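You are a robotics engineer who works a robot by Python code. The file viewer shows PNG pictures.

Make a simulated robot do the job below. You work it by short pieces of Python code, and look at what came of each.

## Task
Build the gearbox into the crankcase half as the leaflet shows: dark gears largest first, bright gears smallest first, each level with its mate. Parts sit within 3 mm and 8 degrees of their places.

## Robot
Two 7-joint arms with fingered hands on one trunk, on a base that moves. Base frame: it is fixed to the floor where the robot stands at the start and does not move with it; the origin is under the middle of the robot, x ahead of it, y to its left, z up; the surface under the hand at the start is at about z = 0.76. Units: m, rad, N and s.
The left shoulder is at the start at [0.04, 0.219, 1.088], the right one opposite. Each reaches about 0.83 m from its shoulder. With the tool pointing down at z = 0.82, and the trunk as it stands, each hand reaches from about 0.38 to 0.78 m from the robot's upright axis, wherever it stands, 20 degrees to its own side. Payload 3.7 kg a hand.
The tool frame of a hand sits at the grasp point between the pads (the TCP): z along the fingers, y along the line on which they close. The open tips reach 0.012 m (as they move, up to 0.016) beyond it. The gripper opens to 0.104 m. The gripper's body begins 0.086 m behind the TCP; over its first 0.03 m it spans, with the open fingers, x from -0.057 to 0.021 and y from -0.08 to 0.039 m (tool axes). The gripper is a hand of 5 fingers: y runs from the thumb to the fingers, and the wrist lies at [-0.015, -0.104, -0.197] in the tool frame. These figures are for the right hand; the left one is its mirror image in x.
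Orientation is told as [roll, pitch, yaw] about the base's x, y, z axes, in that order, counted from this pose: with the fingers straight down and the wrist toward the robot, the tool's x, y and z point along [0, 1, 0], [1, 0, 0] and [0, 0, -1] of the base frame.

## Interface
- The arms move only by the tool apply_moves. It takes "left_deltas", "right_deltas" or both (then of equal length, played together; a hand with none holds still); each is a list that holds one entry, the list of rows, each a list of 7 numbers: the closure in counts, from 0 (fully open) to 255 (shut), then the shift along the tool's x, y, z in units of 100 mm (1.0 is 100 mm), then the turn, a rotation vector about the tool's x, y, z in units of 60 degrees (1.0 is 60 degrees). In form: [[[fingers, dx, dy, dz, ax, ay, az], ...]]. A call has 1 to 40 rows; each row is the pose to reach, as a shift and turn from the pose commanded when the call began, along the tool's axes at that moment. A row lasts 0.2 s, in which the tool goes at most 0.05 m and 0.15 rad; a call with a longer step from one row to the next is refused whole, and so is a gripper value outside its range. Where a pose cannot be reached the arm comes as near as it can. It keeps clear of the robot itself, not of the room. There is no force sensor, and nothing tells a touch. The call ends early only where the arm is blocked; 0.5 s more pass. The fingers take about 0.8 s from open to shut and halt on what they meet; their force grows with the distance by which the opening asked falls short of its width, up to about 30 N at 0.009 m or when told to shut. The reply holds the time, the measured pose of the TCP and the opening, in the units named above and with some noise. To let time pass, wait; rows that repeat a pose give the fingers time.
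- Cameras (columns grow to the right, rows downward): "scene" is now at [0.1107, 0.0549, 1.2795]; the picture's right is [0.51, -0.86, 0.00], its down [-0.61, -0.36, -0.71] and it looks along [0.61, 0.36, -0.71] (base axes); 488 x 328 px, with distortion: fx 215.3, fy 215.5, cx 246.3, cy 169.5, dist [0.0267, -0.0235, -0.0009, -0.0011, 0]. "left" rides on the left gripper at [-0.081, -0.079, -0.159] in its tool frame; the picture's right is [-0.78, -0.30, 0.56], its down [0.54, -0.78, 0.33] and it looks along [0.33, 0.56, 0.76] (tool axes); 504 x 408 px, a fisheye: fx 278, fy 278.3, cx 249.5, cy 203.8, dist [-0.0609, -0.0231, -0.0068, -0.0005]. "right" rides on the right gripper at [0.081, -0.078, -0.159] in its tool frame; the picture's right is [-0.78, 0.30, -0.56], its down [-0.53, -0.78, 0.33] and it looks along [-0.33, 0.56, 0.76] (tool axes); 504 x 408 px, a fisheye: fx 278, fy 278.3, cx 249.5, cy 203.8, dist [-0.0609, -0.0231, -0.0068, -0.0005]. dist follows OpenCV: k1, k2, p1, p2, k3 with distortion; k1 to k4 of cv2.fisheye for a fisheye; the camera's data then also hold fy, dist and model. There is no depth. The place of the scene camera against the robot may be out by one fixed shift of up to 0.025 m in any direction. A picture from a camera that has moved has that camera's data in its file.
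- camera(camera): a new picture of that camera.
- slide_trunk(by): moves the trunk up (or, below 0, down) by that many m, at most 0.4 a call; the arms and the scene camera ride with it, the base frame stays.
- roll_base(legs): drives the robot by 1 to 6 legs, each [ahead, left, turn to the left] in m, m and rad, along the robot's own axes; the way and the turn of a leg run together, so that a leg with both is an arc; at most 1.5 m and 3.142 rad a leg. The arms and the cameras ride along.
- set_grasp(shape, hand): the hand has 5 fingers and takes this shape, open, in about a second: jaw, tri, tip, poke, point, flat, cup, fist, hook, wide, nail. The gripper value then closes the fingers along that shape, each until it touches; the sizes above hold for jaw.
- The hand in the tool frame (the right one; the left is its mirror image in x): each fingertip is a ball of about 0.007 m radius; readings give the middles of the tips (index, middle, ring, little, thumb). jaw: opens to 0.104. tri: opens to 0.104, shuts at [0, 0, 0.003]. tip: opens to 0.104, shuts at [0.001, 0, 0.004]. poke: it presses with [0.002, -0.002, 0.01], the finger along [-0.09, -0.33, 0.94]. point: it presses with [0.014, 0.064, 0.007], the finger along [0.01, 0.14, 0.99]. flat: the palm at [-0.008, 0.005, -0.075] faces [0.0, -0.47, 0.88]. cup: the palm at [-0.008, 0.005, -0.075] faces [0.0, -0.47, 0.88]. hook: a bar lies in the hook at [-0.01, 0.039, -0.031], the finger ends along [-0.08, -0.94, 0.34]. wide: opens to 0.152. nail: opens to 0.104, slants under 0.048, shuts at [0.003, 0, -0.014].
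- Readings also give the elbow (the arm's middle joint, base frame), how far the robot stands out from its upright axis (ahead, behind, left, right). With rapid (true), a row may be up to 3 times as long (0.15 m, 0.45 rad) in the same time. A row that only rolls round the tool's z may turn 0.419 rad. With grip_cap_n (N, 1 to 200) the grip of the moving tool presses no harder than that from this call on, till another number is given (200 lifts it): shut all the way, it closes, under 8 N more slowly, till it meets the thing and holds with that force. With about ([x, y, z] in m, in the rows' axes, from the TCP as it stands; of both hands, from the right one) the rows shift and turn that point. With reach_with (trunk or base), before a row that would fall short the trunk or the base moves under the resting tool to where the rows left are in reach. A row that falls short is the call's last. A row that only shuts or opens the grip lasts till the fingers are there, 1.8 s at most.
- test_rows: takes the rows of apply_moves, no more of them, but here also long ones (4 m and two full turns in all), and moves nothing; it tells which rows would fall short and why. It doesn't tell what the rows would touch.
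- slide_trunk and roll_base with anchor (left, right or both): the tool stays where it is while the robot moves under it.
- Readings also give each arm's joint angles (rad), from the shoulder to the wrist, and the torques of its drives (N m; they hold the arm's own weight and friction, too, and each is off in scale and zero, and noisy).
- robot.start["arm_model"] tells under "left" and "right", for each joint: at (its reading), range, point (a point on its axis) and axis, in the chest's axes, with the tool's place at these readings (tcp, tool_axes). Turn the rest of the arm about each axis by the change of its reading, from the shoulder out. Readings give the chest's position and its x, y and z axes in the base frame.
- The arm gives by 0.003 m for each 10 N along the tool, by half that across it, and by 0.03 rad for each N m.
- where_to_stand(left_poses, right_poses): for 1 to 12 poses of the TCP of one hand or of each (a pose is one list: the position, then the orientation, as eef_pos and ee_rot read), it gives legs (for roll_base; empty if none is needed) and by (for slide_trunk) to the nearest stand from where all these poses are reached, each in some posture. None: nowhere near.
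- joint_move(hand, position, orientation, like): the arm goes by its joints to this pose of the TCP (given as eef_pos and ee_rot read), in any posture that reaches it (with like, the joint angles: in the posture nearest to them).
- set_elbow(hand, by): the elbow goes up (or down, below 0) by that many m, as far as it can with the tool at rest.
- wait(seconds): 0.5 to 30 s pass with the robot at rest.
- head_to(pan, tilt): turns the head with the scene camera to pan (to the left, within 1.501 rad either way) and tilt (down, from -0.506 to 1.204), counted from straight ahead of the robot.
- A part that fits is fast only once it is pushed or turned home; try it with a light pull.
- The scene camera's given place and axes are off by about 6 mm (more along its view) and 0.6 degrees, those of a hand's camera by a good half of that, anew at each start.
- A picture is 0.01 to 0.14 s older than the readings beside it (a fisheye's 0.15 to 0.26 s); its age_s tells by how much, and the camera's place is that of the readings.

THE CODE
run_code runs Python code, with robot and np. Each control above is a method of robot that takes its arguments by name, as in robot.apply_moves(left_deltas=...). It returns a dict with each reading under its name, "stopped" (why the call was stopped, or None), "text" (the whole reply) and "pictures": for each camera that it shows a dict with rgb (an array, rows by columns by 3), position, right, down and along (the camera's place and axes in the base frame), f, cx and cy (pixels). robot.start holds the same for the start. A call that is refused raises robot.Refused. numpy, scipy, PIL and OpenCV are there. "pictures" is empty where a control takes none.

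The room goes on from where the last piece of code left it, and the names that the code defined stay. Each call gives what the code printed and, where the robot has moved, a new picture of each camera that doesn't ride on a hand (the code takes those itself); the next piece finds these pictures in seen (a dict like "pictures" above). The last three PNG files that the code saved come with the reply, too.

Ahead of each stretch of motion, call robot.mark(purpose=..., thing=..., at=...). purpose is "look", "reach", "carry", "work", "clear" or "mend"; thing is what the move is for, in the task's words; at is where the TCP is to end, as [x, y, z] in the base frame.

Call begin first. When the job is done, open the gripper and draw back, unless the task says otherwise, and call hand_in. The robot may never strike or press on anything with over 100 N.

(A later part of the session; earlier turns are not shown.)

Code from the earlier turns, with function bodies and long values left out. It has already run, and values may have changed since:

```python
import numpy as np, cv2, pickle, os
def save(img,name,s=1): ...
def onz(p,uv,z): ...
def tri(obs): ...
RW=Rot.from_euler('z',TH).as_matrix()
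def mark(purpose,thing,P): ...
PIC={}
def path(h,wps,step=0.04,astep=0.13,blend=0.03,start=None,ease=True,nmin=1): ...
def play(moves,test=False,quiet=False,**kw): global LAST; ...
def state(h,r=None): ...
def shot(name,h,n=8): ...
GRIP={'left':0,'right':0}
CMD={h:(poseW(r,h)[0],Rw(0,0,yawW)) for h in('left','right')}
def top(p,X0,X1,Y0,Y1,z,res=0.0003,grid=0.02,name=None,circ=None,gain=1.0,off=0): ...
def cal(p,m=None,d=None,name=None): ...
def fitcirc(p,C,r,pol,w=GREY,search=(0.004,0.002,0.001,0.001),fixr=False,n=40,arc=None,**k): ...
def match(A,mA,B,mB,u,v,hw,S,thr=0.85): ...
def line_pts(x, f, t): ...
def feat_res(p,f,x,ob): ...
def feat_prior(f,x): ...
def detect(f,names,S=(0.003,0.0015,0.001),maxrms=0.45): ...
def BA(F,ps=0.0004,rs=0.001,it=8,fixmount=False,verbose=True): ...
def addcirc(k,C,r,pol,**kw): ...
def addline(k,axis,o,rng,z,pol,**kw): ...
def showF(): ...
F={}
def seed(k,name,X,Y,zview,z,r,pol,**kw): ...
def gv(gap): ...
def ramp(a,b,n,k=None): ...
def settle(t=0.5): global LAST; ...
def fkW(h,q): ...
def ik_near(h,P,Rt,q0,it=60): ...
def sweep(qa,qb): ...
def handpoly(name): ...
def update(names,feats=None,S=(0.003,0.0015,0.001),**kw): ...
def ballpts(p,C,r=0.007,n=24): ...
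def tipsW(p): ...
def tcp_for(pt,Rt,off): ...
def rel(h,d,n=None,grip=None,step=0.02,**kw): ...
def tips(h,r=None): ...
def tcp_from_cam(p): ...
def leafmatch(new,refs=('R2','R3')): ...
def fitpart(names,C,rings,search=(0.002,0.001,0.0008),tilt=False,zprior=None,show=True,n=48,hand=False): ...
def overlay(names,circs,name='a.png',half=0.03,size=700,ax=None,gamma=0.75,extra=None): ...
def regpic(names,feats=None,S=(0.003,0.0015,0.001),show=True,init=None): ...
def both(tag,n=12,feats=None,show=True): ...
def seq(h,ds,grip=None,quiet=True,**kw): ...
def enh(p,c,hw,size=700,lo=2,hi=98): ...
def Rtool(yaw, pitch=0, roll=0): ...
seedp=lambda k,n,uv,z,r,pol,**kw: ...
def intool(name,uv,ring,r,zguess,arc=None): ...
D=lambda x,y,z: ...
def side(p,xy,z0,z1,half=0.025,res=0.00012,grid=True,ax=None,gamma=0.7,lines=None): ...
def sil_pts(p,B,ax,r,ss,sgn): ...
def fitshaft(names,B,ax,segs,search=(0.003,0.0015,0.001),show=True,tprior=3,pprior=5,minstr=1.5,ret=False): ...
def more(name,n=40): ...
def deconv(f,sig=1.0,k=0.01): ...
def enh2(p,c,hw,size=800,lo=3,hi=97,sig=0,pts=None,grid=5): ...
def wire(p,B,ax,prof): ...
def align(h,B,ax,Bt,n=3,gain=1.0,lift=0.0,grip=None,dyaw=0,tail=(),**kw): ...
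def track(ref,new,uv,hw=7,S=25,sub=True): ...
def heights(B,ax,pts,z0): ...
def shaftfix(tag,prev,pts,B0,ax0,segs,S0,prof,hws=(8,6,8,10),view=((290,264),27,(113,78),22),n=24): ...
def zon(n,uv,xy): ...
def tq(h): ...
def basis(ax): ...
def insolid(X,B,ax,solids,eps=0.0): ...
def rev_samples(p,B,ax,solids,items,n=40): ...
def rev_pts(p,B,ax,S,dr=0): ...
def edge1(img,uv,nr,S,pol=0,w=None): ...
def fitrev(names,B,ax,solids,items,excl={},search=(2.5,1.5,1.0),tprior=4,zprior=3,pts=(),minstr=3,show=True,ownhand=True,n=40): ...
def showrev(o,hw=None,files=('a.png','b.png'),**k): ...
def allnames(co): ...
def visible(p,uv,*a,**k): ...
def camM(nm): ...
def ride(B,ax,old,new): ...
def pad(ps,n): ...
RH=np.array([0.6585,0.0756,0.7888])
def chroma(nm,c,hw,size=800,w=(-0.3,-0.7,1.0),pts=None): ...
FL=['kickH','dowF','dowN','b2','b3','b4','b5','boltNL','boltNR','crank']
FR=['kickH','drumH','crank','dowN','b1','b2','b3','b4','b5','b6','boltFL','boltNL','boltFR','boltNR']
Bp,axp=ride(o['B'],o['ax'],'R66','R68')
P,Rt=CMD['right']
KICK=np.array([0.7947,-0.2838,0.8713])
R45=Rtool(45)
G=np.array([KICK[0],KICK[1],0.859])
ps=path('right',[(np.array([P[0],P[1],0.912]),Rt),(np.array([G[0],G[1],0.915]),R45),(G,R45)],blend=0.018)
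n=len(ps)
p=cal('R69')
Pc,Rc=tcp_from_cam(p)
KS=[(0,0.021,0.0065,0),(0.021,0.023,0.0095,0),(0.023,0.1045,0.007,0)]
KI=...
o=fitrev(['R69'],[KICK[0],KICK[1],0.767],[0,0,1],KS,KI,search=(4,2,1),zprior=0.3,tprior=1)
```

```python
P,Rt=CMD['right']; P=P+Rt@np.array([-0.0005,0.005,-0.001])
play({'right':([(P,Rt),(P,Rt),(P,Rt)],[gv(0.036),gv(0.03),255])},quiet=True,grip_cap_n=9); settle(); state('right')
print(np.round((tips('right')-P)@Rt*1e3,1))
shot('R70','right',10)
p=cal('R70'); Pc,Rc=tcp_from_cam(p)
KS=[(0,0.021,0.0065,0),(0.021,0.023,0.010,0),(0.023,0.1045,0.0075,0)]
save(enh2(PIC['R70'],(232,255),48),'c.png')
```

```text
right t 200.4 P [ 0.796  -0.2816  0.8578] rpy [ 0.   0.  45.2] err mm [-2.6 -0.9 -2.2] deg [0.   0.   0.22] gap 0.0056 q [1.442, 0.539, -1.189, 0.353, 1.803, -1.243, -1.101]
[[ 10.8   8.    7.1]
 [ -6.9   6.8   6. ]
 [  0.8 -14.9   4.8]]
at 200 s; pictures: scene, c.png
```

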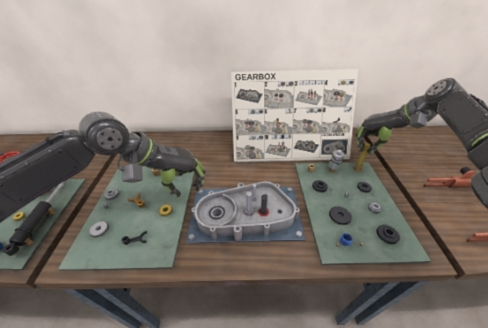

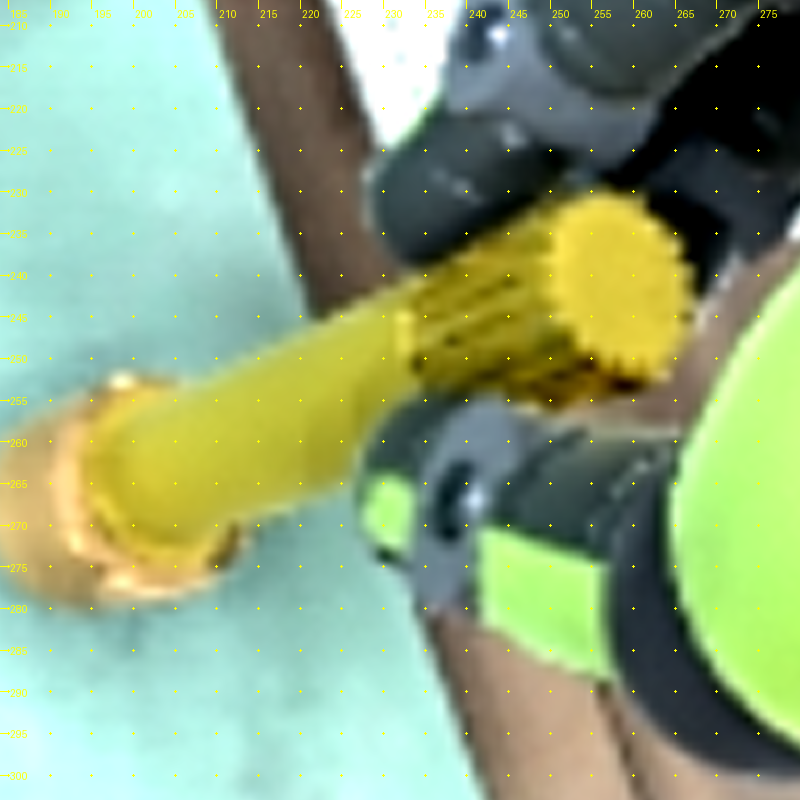

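```python
P,Rt=CMD['right']; y_=Rt[:,1]
KH=np.array([0.6147,0.0064,0.7888])
H=np.array([KH[0],KH[1],0.890])
up=[(P-y_*0.003+np.array([0,0,z]),Rt) for z in (0.004,0.012,0.025)]
P1=up[-1][0]
ps=up+path('right',[(np.array([P1[0]-0.003,P1[1]+0.002,0.918]),Rt),(np.array([H[0],H[1],0.918]),Rt),(H,Rt)],blend=0.015,start=up[-1],step=0.035)
mark('carry','kick shaft',(H[0],H[1],0.859))
play({'right':(ps,None)},quiet=True); settle(); state('right')
print(np.round((tips('right')-CMD['right'][0])@Rt*1e3,1))
FL=['dowF','dowN','b2','b3','b4','b5','boltNL','boltNR','crank']; FR=['drumH','crank','dowN','b1','b2','b3','b4','b5','b6','boltFL','boltNL','boltFR','boltNR']
F['rodH']['gone']=True
shot('L71','left',30); shot('R71','right',30)
regpic(['L71'],feats=FL); regpic(['R71'],feats=FR)
save(enh2(PIC['R71'],(228,258),45),'a.png')
save(enh2(PIC['L71'],(300,55),42),'b.png')
save(PIC['R71']['rgb'],'c.png',2)
```

```text
right t 205.3 P [0.614  0.0071 0.8894] rpy [ 0.   0.  45.2] err mm [-0.7  0.7 -0.6] deg [0.   0.   0.22] gap 0.0051 q [1.464, 0.744, -1.452, 1.92, 1.255, -1.044, 0.433]
[[  8.7  12.3   3.8]
 [ -7.1   9.3   4.4]
 [  0.6 -10.8   3.5]]
L71 [-0.13 -0.45  0.05] [-0.02 -0.04 -0.07] {'dowF': 0.9, 'dowN': 3.7, 'b2': 4.1, 'b3': 3.9, 'b4': 8.4, 'b5': 1.1, 'boltNL': 1.8, 'boltNR': 0.4, 'crank': 10.7}
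R71 [-0.45  0.75 -0.1 ] [ 0.06  0.04 -0.02] {'crank': 23.5, 'dowN': 7.5, 'b1': 4.2, 'b2': 3.4, 'b3': 12.7, 'b4': 24.1, 'b5': 4.8, 'boltFL': 0.8, 'boltNL': 1.8, 'boltNR': 2.4}
at 205 s; pictures: scene, a.png, b.png, c.png
```

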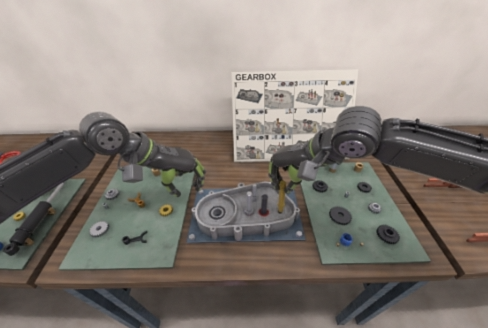

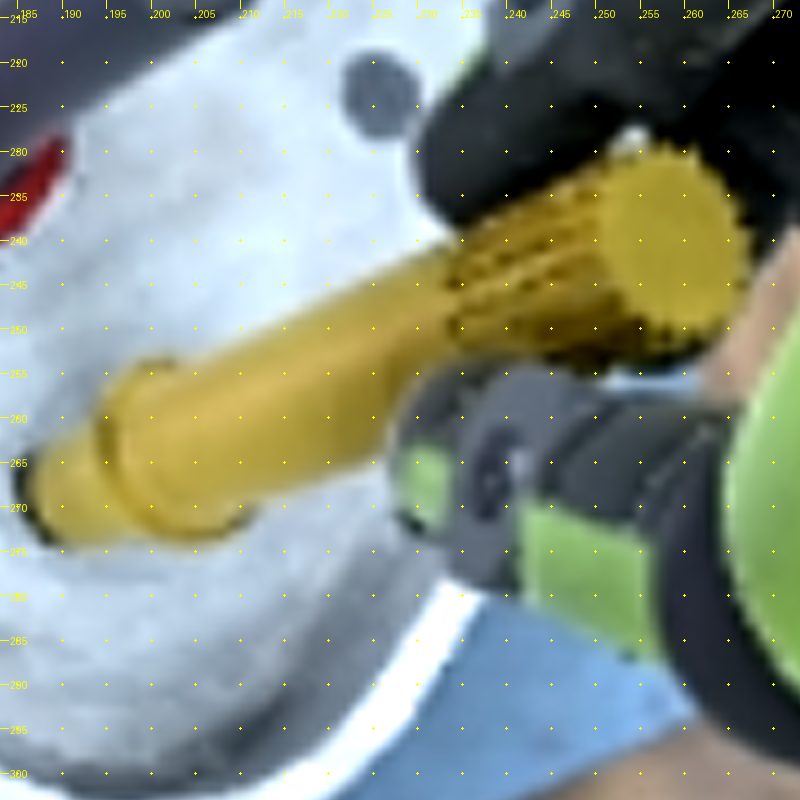

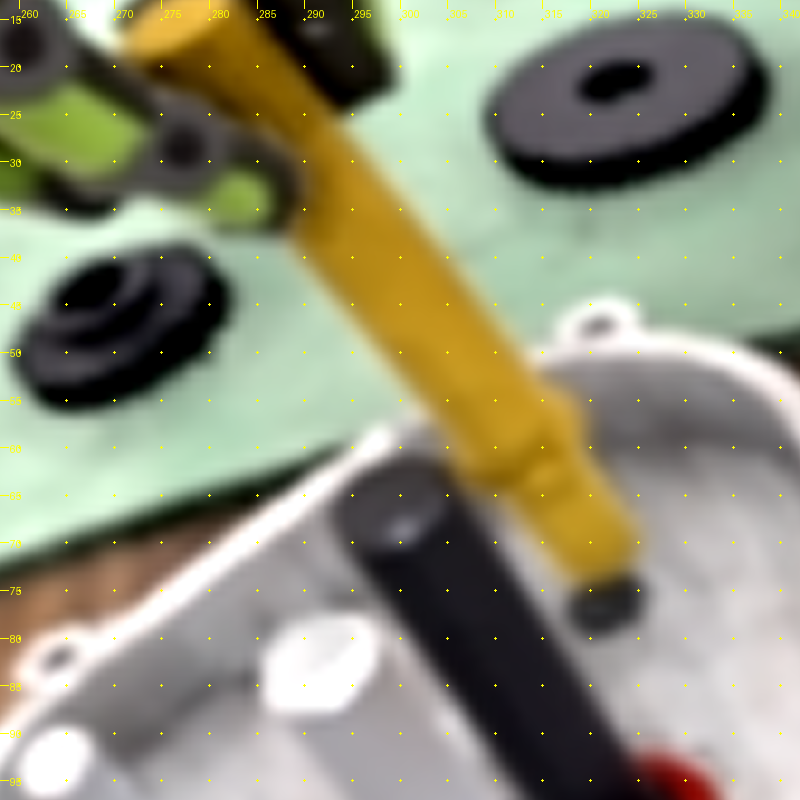

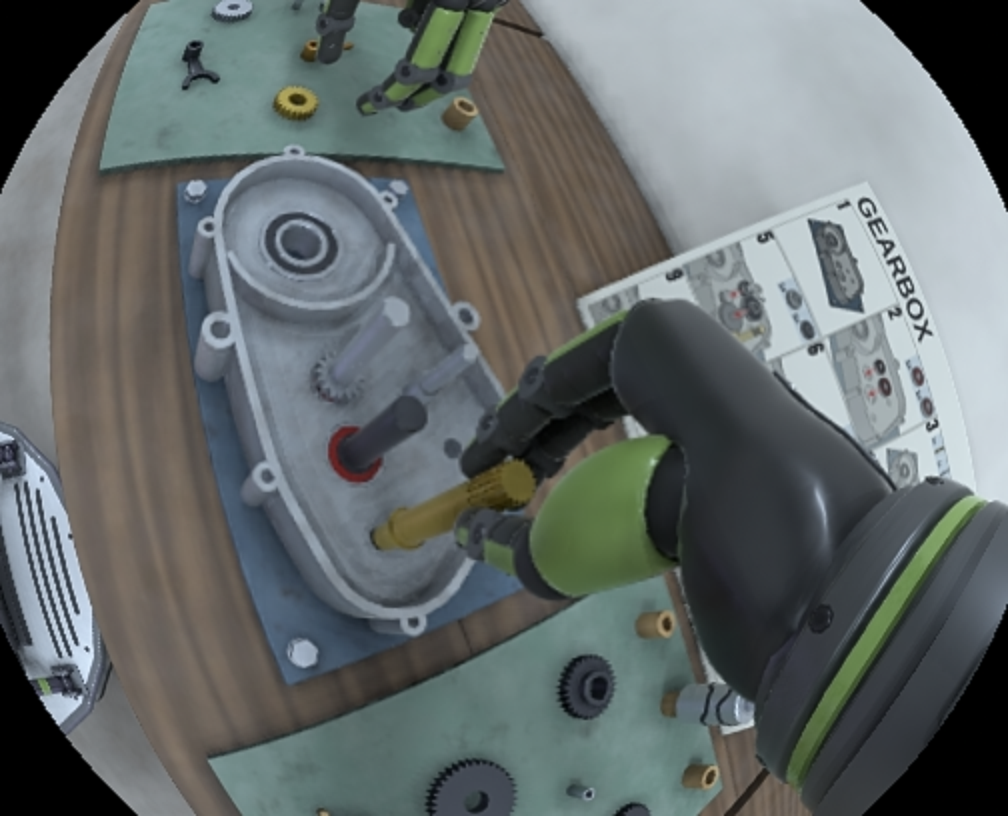

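```python
cR,cL=cal('R71'),cal('L71')
Tp,res=tri([(cR,(258.7,239.6)),(cL,(277,15))]); print(np.round(Tp,4),res)
Bo,res=tri([(cR,(192.5,268)),(cL,(320,70.5))]); print(np.round(Bo,4),res)
ax=(Tp-Bo)/np.linalg.norm(Tp-Bo); print(np.degrees(ax[:2]),np.linalg.norm(Tp-Bo))
YW=(0.5,0.5,-1)
KI=[('c',0,0.0062,dict(w=YW,pol=-1)),('l',0.002,0.018,0.0065,dict(w=YW,pol=-1)),('c',0.021,0.010,dict(w=YW,pol=-1)),('c',0.023,0.010,dict(w=YW,pol=-1)),('l',0.026,0.08,0.0075,dict(w=YW,pol=-1)),('c',0.1045,0.0075,dict(inner=1,w=YW,pol=-1,pics='R'))]
o=fitrev(['L71','R71'],Bo,ax,KS,KI,{'R':[(225,252,250,285)],'L':[(260,10,296,36)]})
print(np.round((o['B']-KH)*1e3,2))
showrev(o)
```

```text
[0.6161 0.0102 0.9048] [[-0.9, 0.3], [-0.6, -0.1]]
[0.6119 0.0063 0.8005] [[0.4, -0.1], [0.3, 0.0]]
[2.32036322 2.14885379] 0.10445703836840288
B [0.61157 0.00601 0.80066] tilt deg [2.82 2.16] sd mm [0.1  0.07 0.16] [0.11 0.07] {'L71': (120, 123), 'R71': (124, 132)} dr [0.2, -0.1, -0.6, -0.2, -0.2, 0.0, 0.5, -0.1, -0.4, -0.1, -0.0, -0.1]
[-3.13 -0.39 11.86]
at 205 s; pictures: a.png, b.png
```

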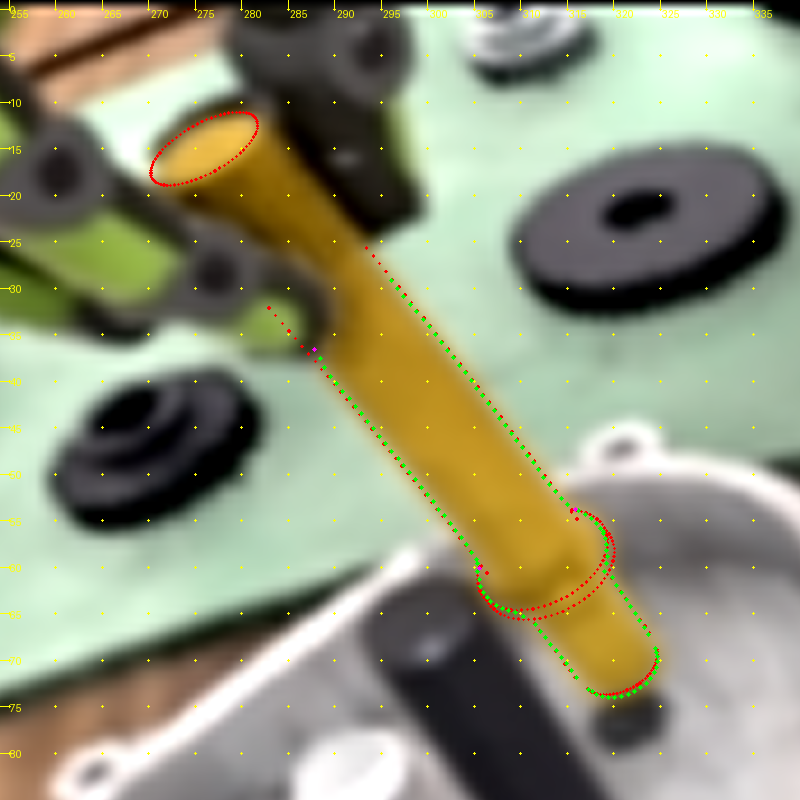

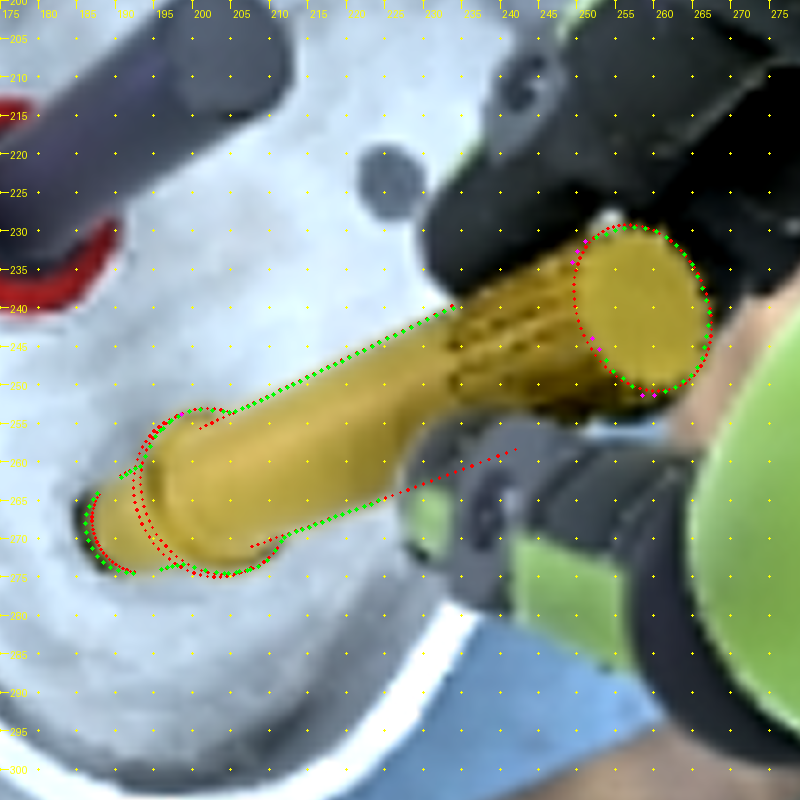

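```python
oB=o
align('right',o['B'],o['ax'],KH+np.array([0,0,0.004]),n=3)
shot('L72','left',30); shot('R72','right',30)
regpic(['L72'],feats=FL,show=False); regpic(['R72'],feats=FR,show=False)
Bp,axp=ride(oB['B'],oB['ax'],'R71','R72'); print(np.round((Bp-KH)*1e3,2),np.round(np.degrees(axp[:2]),2))
o=fitrev(['L72','R72'],Bp,axp,KS,KI,{'R':[(225,252,250,285)],'L':[(260,10,299,42)]})
print(np.round((o['B']-KH)*1e3,2))
showrev(o)
```

```text
right t 206.7 P [0.6126 0.004  0.8824] rpy [-0.4 -3.3 45.2] err mm [-0.9  0.6  0.3] deg [-0.13  0.23  0.15] gap 0.005 q [1.422, 0.791, -1.45, 1.969, 1.185, -0.977, 0.454]
[-0.97 -0.62  3.66] [ 0.22 -0.13]
B [0.61331 0.00565 0.79265] tilt deg [ 0.57 -0.06] sd mm [0.1  0.07 0.16] [0.11 0.07] {'L72': (119, 121), 'R72': (123, 129)} dr [0.1, -0.2, -0.6, -0.1, -0.2, -0.0, 0.5, -0.1, -0.3, -0.0, -0.1, -0.2]
[-1.39 -0.75  3.85]
at 207 s; pictures: scene, a.png, b.png
```

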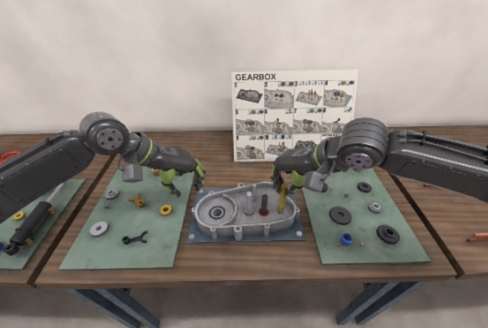

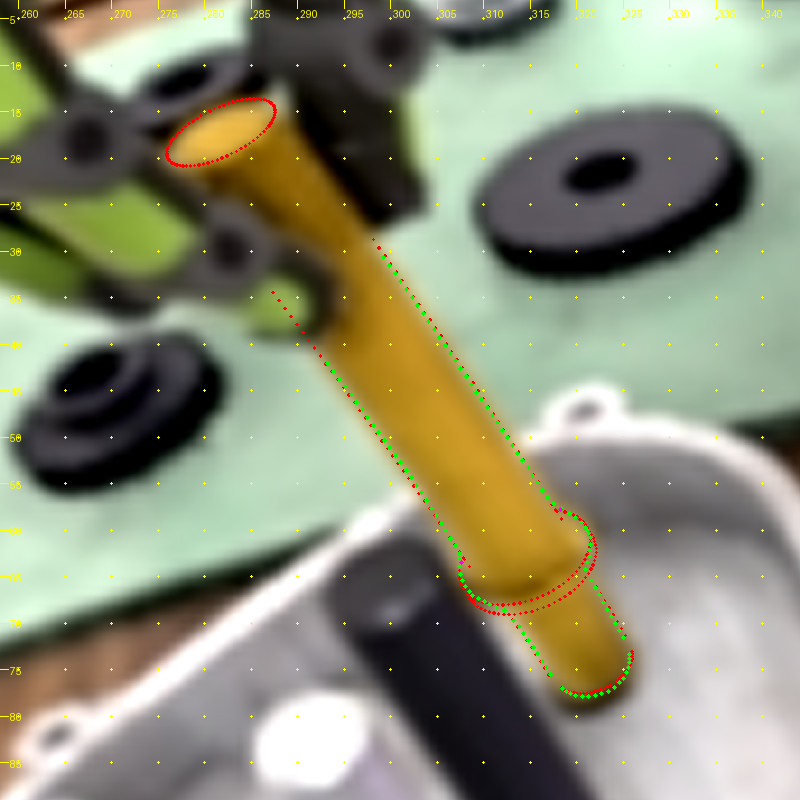

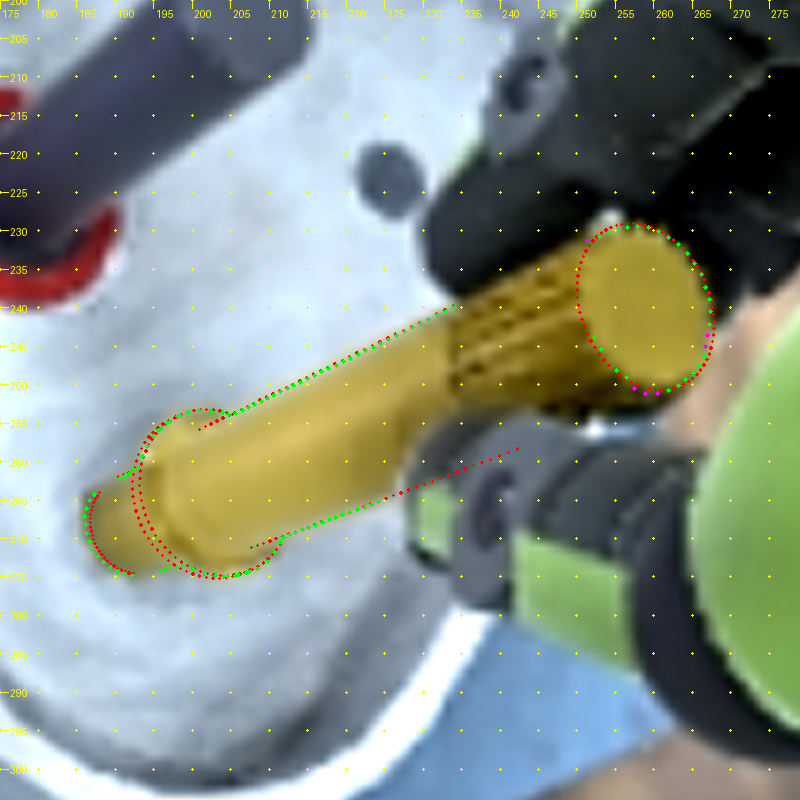

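```python
print(tq('right'))
seq('right',[[1.3,0.7,-0.5],[1.3,0.7,-3.5],[1.3,0.7,-7],[1.3,0.7,-10]])
print(tq('right'))
shot('L73','left',12); shot('R73','right',12)
regpic(['L73'],feats=FL,show=False); regpic(['R73'],feats=FR,show=False)
Bp,axp=ride(o['B'],o['ax'],'R72','R73'); print(np.round((Bp-KH)*1e3,2),np.round(np.degrees(axp[:2]),2))
o=fitrev(['L73','R73'],Bp,axp,KS,KI[2:],{'R':[(225,252,250,285)],'L':[(260,10,303,47)]})
print(np.round((o['B']-KH)*1e3,2))
showrev(o)
```

```text
{'right_joint torques': [15.1, 0.2, 7.7, 1.0, -0.4, 0.8, -0.1]}
right t 208.3 P [0.6139 0.005  0.8709] rpy [-0.4 -3.3 45.2] err mm [-0.8  0.9 -1.2] deg [-0.13  0.23  0.15] gap 0.005 q [1.401, 0.784, -1.457, 1.957, 1.162, -0.96, 0.452]
{'right_joint torques': [15.4, 0.9, 8.0, 1.3, -0.4, 0.9, -0.1]}
[ 0.44  0.25 -6.2 ] [0.52 0.12]
B [0.61513 0.00653 0.78261] tilt deg [0.51 0.2 ] sd mm [0.16 0.09 0.2 ] [0.17 0.08] {'L73': (75, 86), 'R73': (102, 108)} dr [-0.5, -0.2, -0.1, 0.0, -0.2, 0.0, -0.1, -0.1]
[ 0.43  0.13 -6.19]
at 208 s; pictures: scene, a.png, b.png
```

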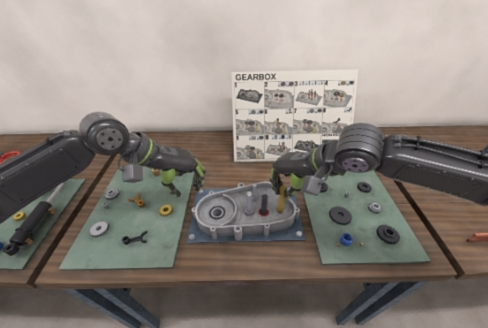

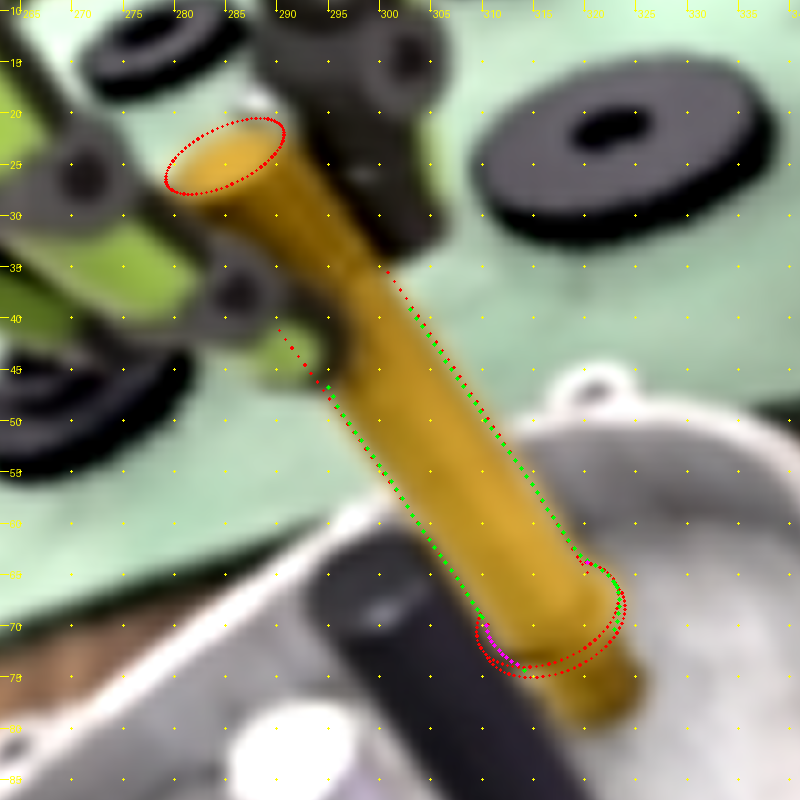

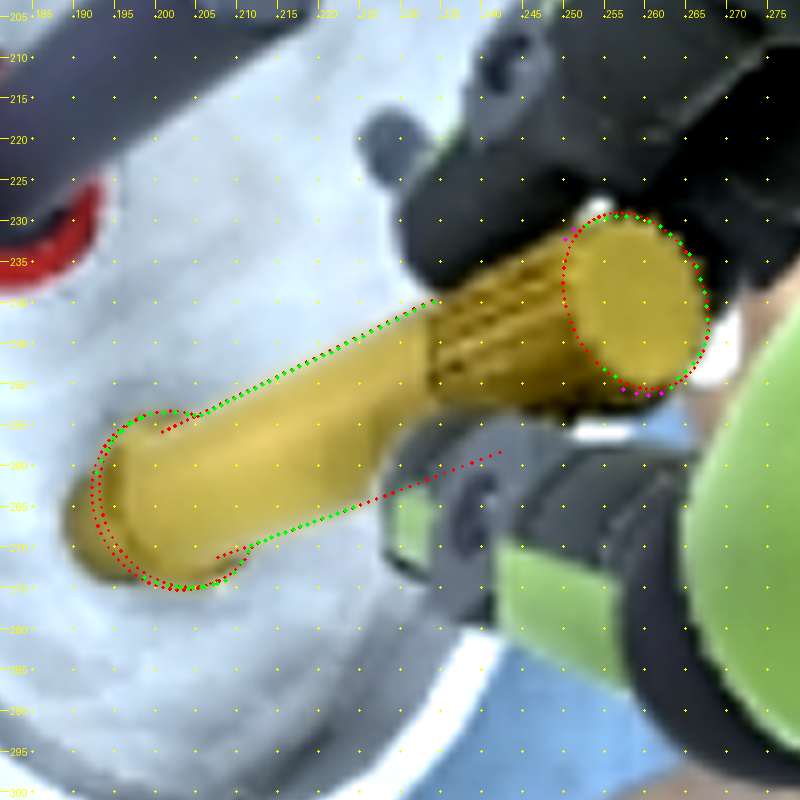

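```python
seq('right',[[-0.3,-0.1,-5],[-0.5,-0.1,-10],[-0.6,-0.1,-14],[-0.6,-0.1,-16]])
print(tq('right'))
shot('L74','left',12); shot('R74','right',12)
regpic(['L74'],feats=FL,show=False); regpic(['R74'],feats=FR,show=False)
Bp,axp=ride(o['B'],o['ax'],'R73','R74'); print(np.round((Bp-KH)*1e3,2),np.round(np.degrees(axp[:2]),2))
o=fitrev(['L74','R74'],Bp,axp,KS,KI[2:],{'R':[(225,252,250,285)],'L':[(260,10,309,57)]})
print(np.round((o['B']-KH)*1e3,2))
showrev(o)
cL=cal('L74')
save(top(cL,0.50,0.76,0.26,0.46,0.775,res=0.0003),'c.png')
```

```text
right t 210.1 P [0.6132 0.0039 0.8557] rpy [-0.5 -3.3 45.2] err mm [-1.  -0.2 -0.4] deg [-0.21  0.15  0.2 ] gap 0.005 q [1.368, 0.785, -1.47, 1.957, 1.126, -0.937, 0.459]
{'right_joint torques': [14.8, 0.8, 6.7, 1.0, -0.4, 0.7, -0.1]}
[ -0.79  -0.16 -21.34] [0.46 0.18]
B [0.61487 0.0067  0.76789] tilt deg [-0.26 -0.1 ] sd mm [0.17 0.09 0.23] [0.19 0.08] {'L74': (71, 82), 'R74': (103, 108)} dr [-0.6, -0.3, -0.1, 0.0, -0.2, -0.0, -0.1, -0.2]
[  0.17   0.3  -20.91]
at 210 s; pictures: scene, a.png, b.png, c.png
```

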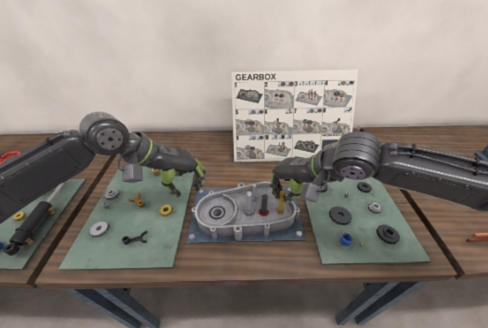

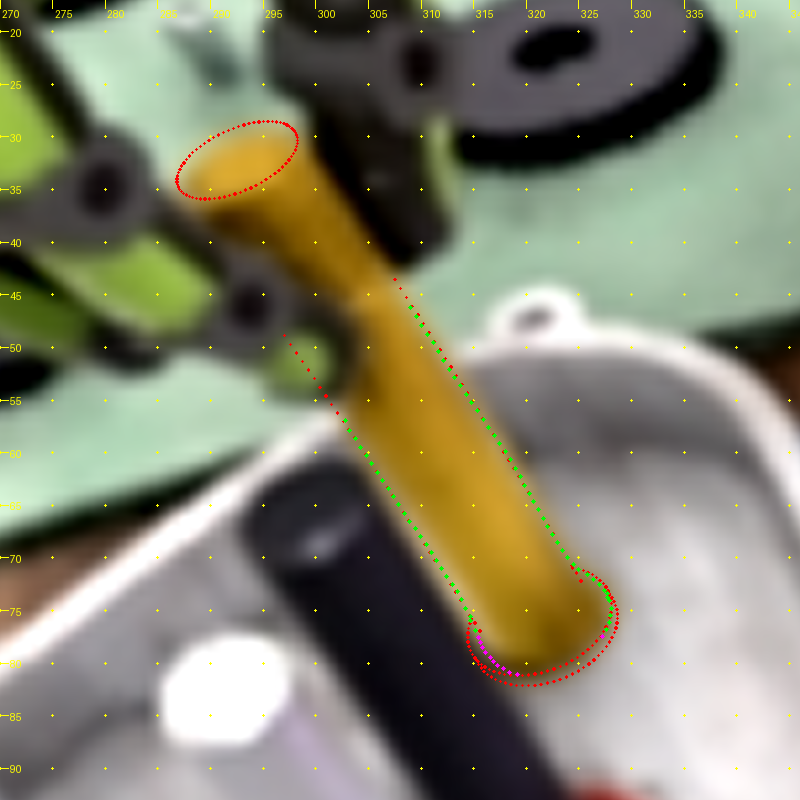

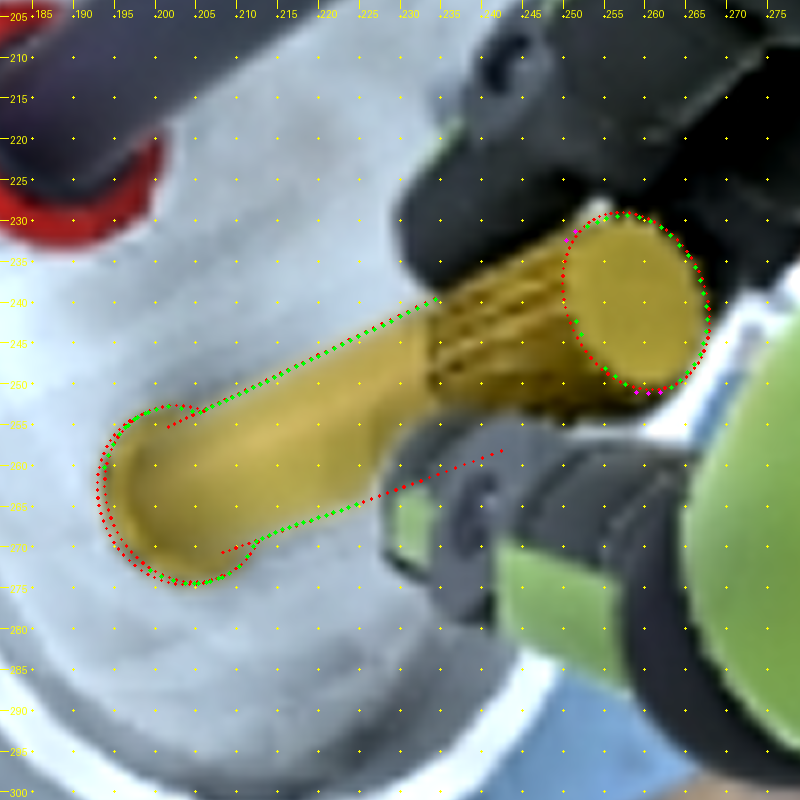

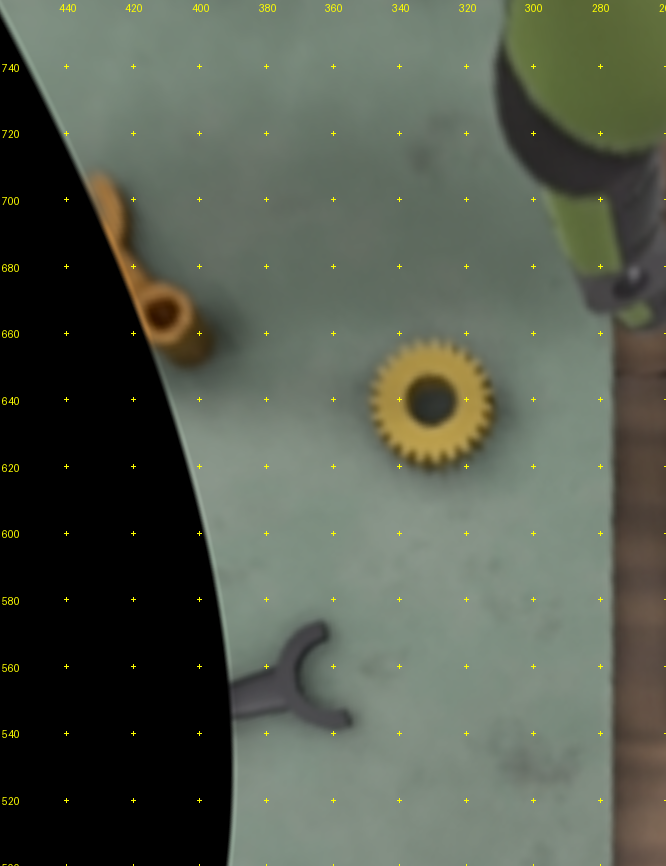

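```python
f_=fitcirc(cal('L74'),np.array([0.6397,0.3305,0.7752]),0.0076,1,w=(0.5,0.5,-1),search=(0.002,0.001,0.001)); print(np.round(f_['C'],4),f_['r'],f_['n'])
GY=f_['C']
P,Rt=CMD['right']
mark('clear','kick shaft',(0.611,-0.163,0.86))
play({'right':([(P,Rt),(P+np.array([0,0,0.002]),Rt)],[gv(0.024),gv(0.030)])},quiet=True)
R55=Rtool(55); WR=np.array([0.611,-0.163,0.86])
ps=path('right',[(np.array([P[0],P[1],0.912]),Rt),(np.array([0.612,-0.07,0.912]),R55),(WR,R55)],blend=0.02)
play({'right':(ps,gv(0.03))},quiet=True)
LAST=robot.set_grasp(shape='nail',hand='right'); GRIP['right']=0
LAST=robot.set_grasp(shape='nail',hand='left'); GRIP['left']=0
state('left'); state('right')
def tips5(h):
    r=robot.test_rows(**{h+'_deltas':[[[GRIP[h],0,0,0,0,0,0]]]}); t=r['text']; i=t.index('(base frame):')+13
    a=np.array(eval(t[i:t.index(']]',i)+2])); P,Rt=CMD[h]
    return np.round((a@RW-P)@Rt*1e3,1)
print(tips5('right')); print(tips5('left'))
shot('L75','left',16); shot('R75','right',16)
save(PIC['L75']['rgb'],'a.png',2); save(PIC['R75']['rgb'],'b.png',2)
```

```text
[0.6396 0.3306 0.7752] 0.007261057170653132 40
left t 216.1 P [0.6297 0.2498 0.8715] rpy [ -0.1   0.1 -59.6] err mm [-0.3 -0.2 -0.5] deg [0.04 0.16 0.36] gap 0.0989 q [1.215, 0.918, -1.173, 1.772, 1.541, -1.091, -0.265]
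right t 216.1 P [ 0.6095 -0.1603  0.8597] rpy [ 0.2  0.1 55.2] err mm [-1.5  2.7 -0.3] deg [0.08 0.22 0.18] gap 0.0992 q [1.333, 1.134, -1.395, 1.801, 1.695, -0.946, -0.389]
[[  2.4  58.2   2. ]
 [ -7.8  -4.  -47. ]
 [-23.6  -7.2 -56. ]
 [-35.2  -9.2 -62. ]
 [  1.3 -60.5   1. ]]
[[ -0.6  56.7   3. ]
 [  9.1  -4.  -44. ]
 [ 24.9  -7.8 -56. ]
 [ 37.3  -9.2 -62. ]
 [ -0.1 -58.7   2. ]]
at 216 s; pictures: scene, a.png, b.png
```

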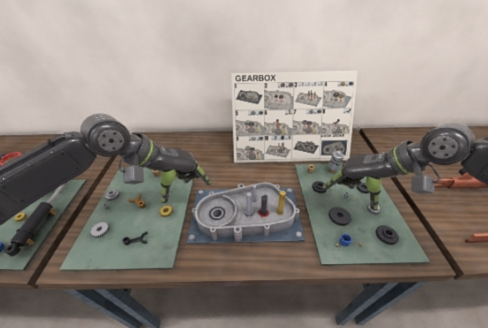

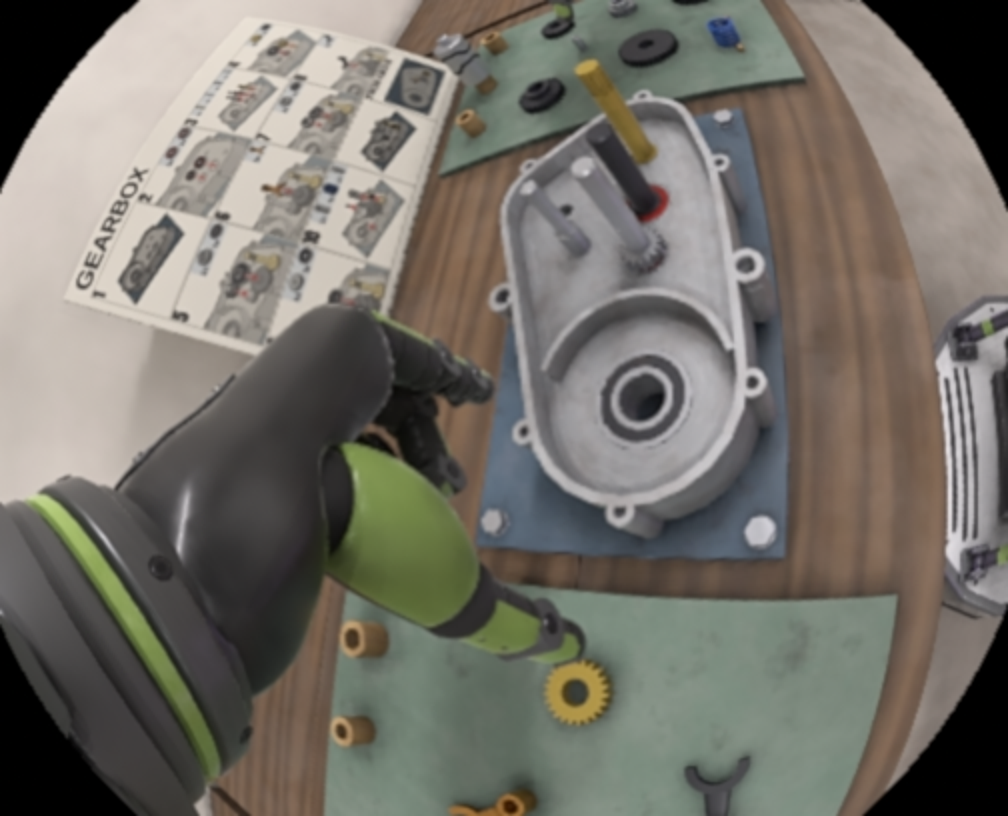

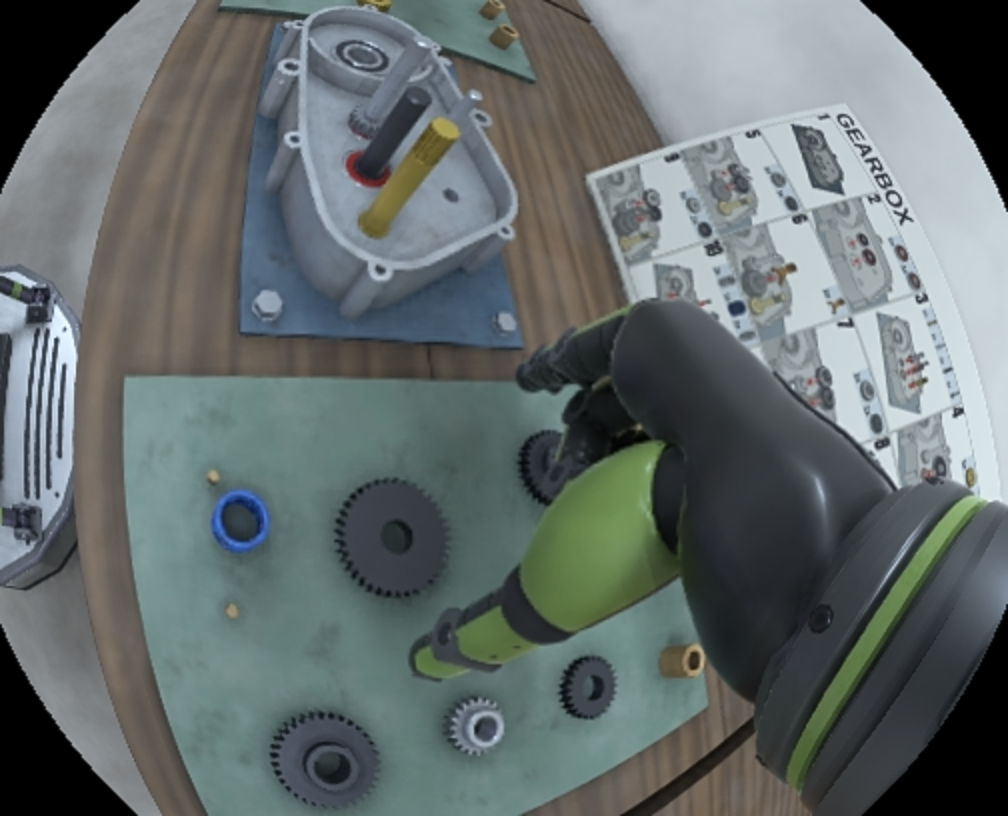

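```python
RG=Rtool(-60,2)
G=np.r_[GY[:2],0.772]-RG@np.array([-0.002,0,-0.012])*np.array([1,1,0])
ps=path('left',[(np.array([G[0],G[1]-0.004,0.83]),RG),(G,RG)],blend=0.03,step=0.03)
n=len(ps); print(n,np.round(G,4))
mark('reach','yellow gear',np.r_[G[:2],0.76])
play({'left':(ps,ramp(0,gv(0.047),n,4)),'right':([CMD['right']]*n,ramp(0,gv(0.066),n,4))},quiet=True); settle(); state('left'); state('right')
print(tips5('right')); print(tips5('left'))
shot('L76','left',16); shot('R76','right',24)
FR=['drumH','crank','dowN','b2','b3','b4','b5','b6','boltFR','boltNR']
regpic(['R76'],feats=FR); regpic(['L76'],feats=['dowF','dowN','b1','b2','b3','b4','boltNL','boltFL','crank'])
save(PIC['L76']['rgb'],'a.png',2); save(enh2(PIC['R76'],(235,255),75),'b.png')
p=cal('L76'); Pc,Rc=tcp_from_cam(p)
f_=fitcirc(p,GY,0.0074,1,w=(0.5,0.5,-1),search=(0.003,0.001,0.001),hand=False); print(np.round(f_['C'],4),f_['r'],f_['n'],np.round((f_['C']-Pc)@Rc*1e3,1), np.round(Pc,4))
```

```text
7 [0.6411 0.332  0.772 ]
left t 218.5 P [0.6408 0.3329 0.7721] rpy [ -0.1   1.8 -60.2] err mm [-0.3  0.9  0.1] deg [-0.2   0.02 -0.15] gap 0.0465 q [1.007, 0.983, -1.161, 1.55, 1.63, -0.977, -0.649]
right t 218.5 P [ 0.6095 -0.1601  0.8597] rpy [ 0.2  0.1 55.2] err mm [-1.5  2.9 -0.3] deg [0.08 0.22 0.18] gap 0.0652 q [1.333, 1.134, -1.395, 1.801, 1.695, -0.946, -0.389]
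[[  1.8  38.    0. ]
 [ -7.8  -4.  -48. ]
 [-23.6  -7.2 -57. ]
 [-34.8  -7.3 -63. ]
 [  1.9 -40.3   0. ]]
[[ -1.   29.9 -14.1]
 [  9.   -4.  -46.9]
 [ 25.3  -7.3 -55.8]
 [ 37.2  -9.7 -61.7]
 [ -0.9 -32.6 -13.9]]
R76 [ 0.15 -0.62  0.09] [ 0.03 -0.06 -0.1 ] {'drumH': 9.6, 'crank': 8.4, 'dowN': 1.8, 'b3': 0.9, 'b4': 1.8, 'b5': 8.9, 'b6': 1.5, 'boltFR': 1.2, 'boltNR': 1.4}
L76 [0.38 0.62 0.8 ] [-0.04  0.01  0.01] {'dowF': 3.5, 'b1': 2.6, 'b2': 3.6, 'b3': 0.7, 'boltNL': 4.8, 'crank': 28.0}
[0.6402 0.3302 0.7752] 0.007777205114357198 40 [-2.7  1.  -4. ] [0.642  0.3325 0.7712]
at 219 s; pictures: scene, a.png, b.png
```

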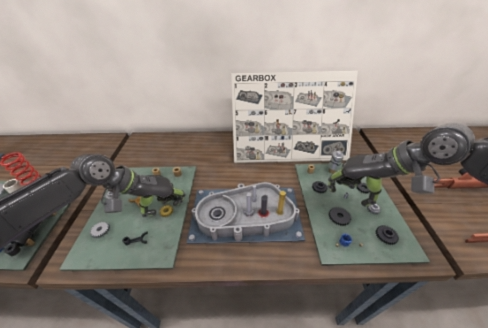

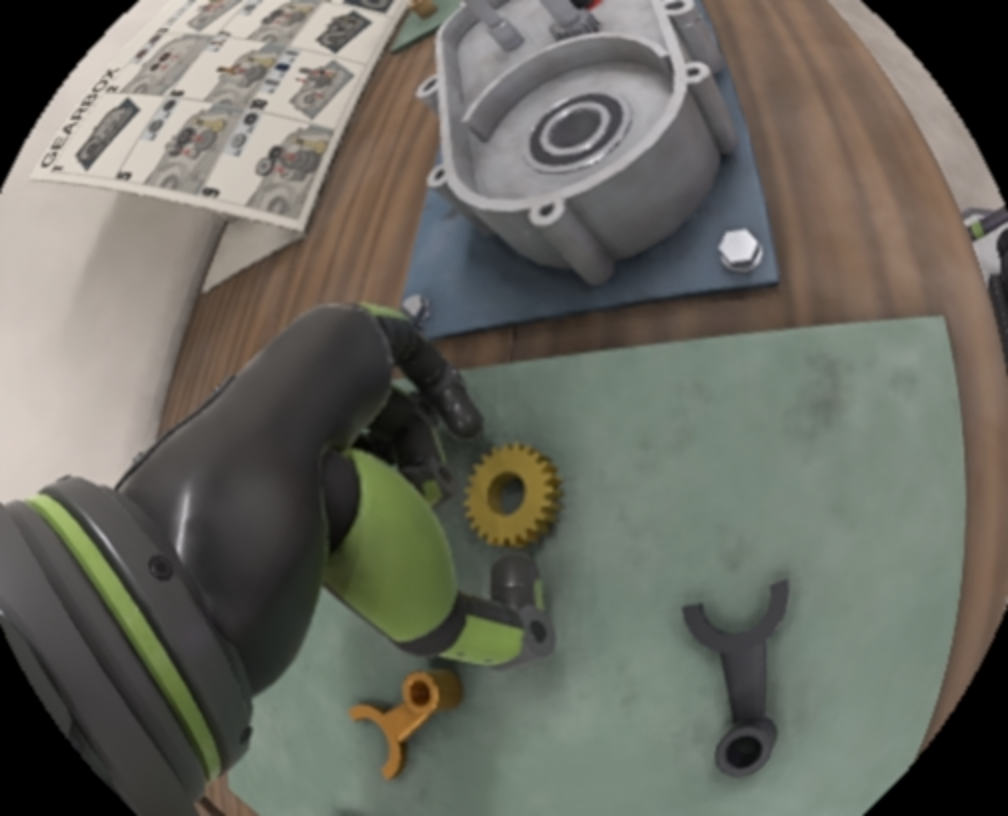

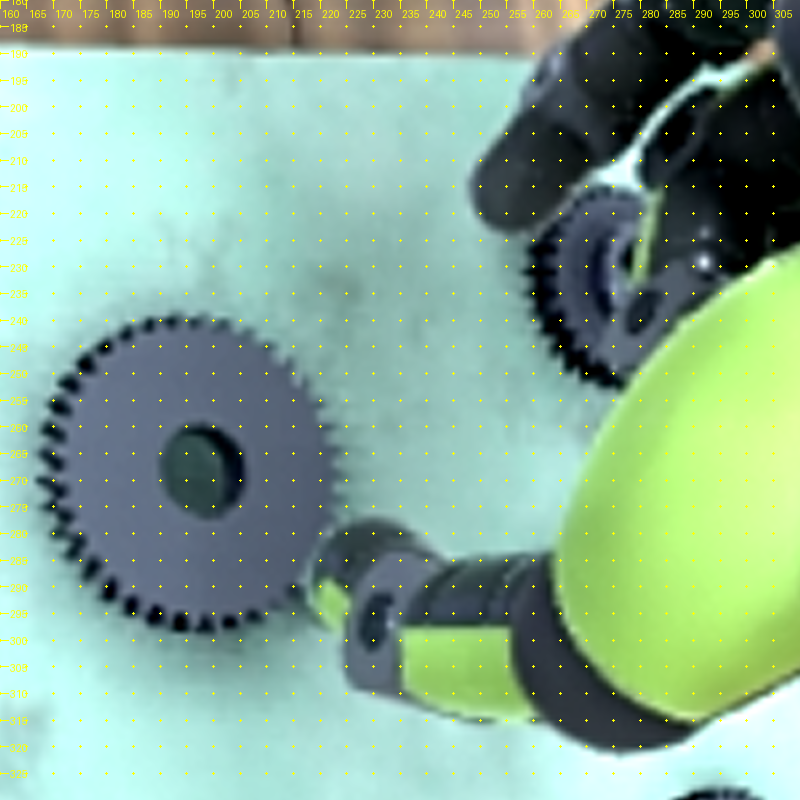

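```python
P,Rt=CMD['left']; P=P+Rt@np.array([-0.001,0.0013,0]); 
rows=[(np.r_[P[:2],z],Rt) for z in (0.766,0.7615,0.7603,0.7603)]
play({'left':(rows+[rows[-1]],[gv(0.047)]*3+[gv(0.044),255])},quiet=True,grip_cap_n=5); state('left'); print(tq('left'))
P=CMD['left'][0]
mark('carry','yellow gear',(KH[0],KH[1],0.846))
seq('left',[[0,0,6],[0,0,14],[0,0,22]])
shot('L77','left',16)
print(tips5('left'))
save(enh2(PIC['L77'],(245,250),55),'a.png')
```

```text
left t 221.0 P [0.6417 0.3294 0.7608] rpy [ -0.1   1.8 -60.2] err mm [ 0.8 -0.9  0.5] deg [-0.2   0.02 -0.15] gap 0.0296 q [1.028, 0.979, -1.213, 1.541, 1.642, -0.942, -0.654]
{'left_joint torques': [11.3, 4.3, 5.7, 1.5, 0.4, 0.3, -0.2]}
left t 222.3 P [0.6414 0.3307 0.7816] rpy [ -0.1   1.8 -60.2] err mm [ 0.4  0.3 -0.7] deg [-0.2   0.02 -0.15] gap 0.0285 q [1.058, 0.997, -1.197, 1.574, 1.644, -0.979, -0.621]
[[ -2.1  20.3 -14.4]
 [  8.7  -2.3 -56.7]
 [ 25.   -5.5 -64.5]
 [ 36.6  -6.5 -69.5]
 [ -1.9 -22.8 -14.9]]
at 222 s; pictures: scene, a.png
```

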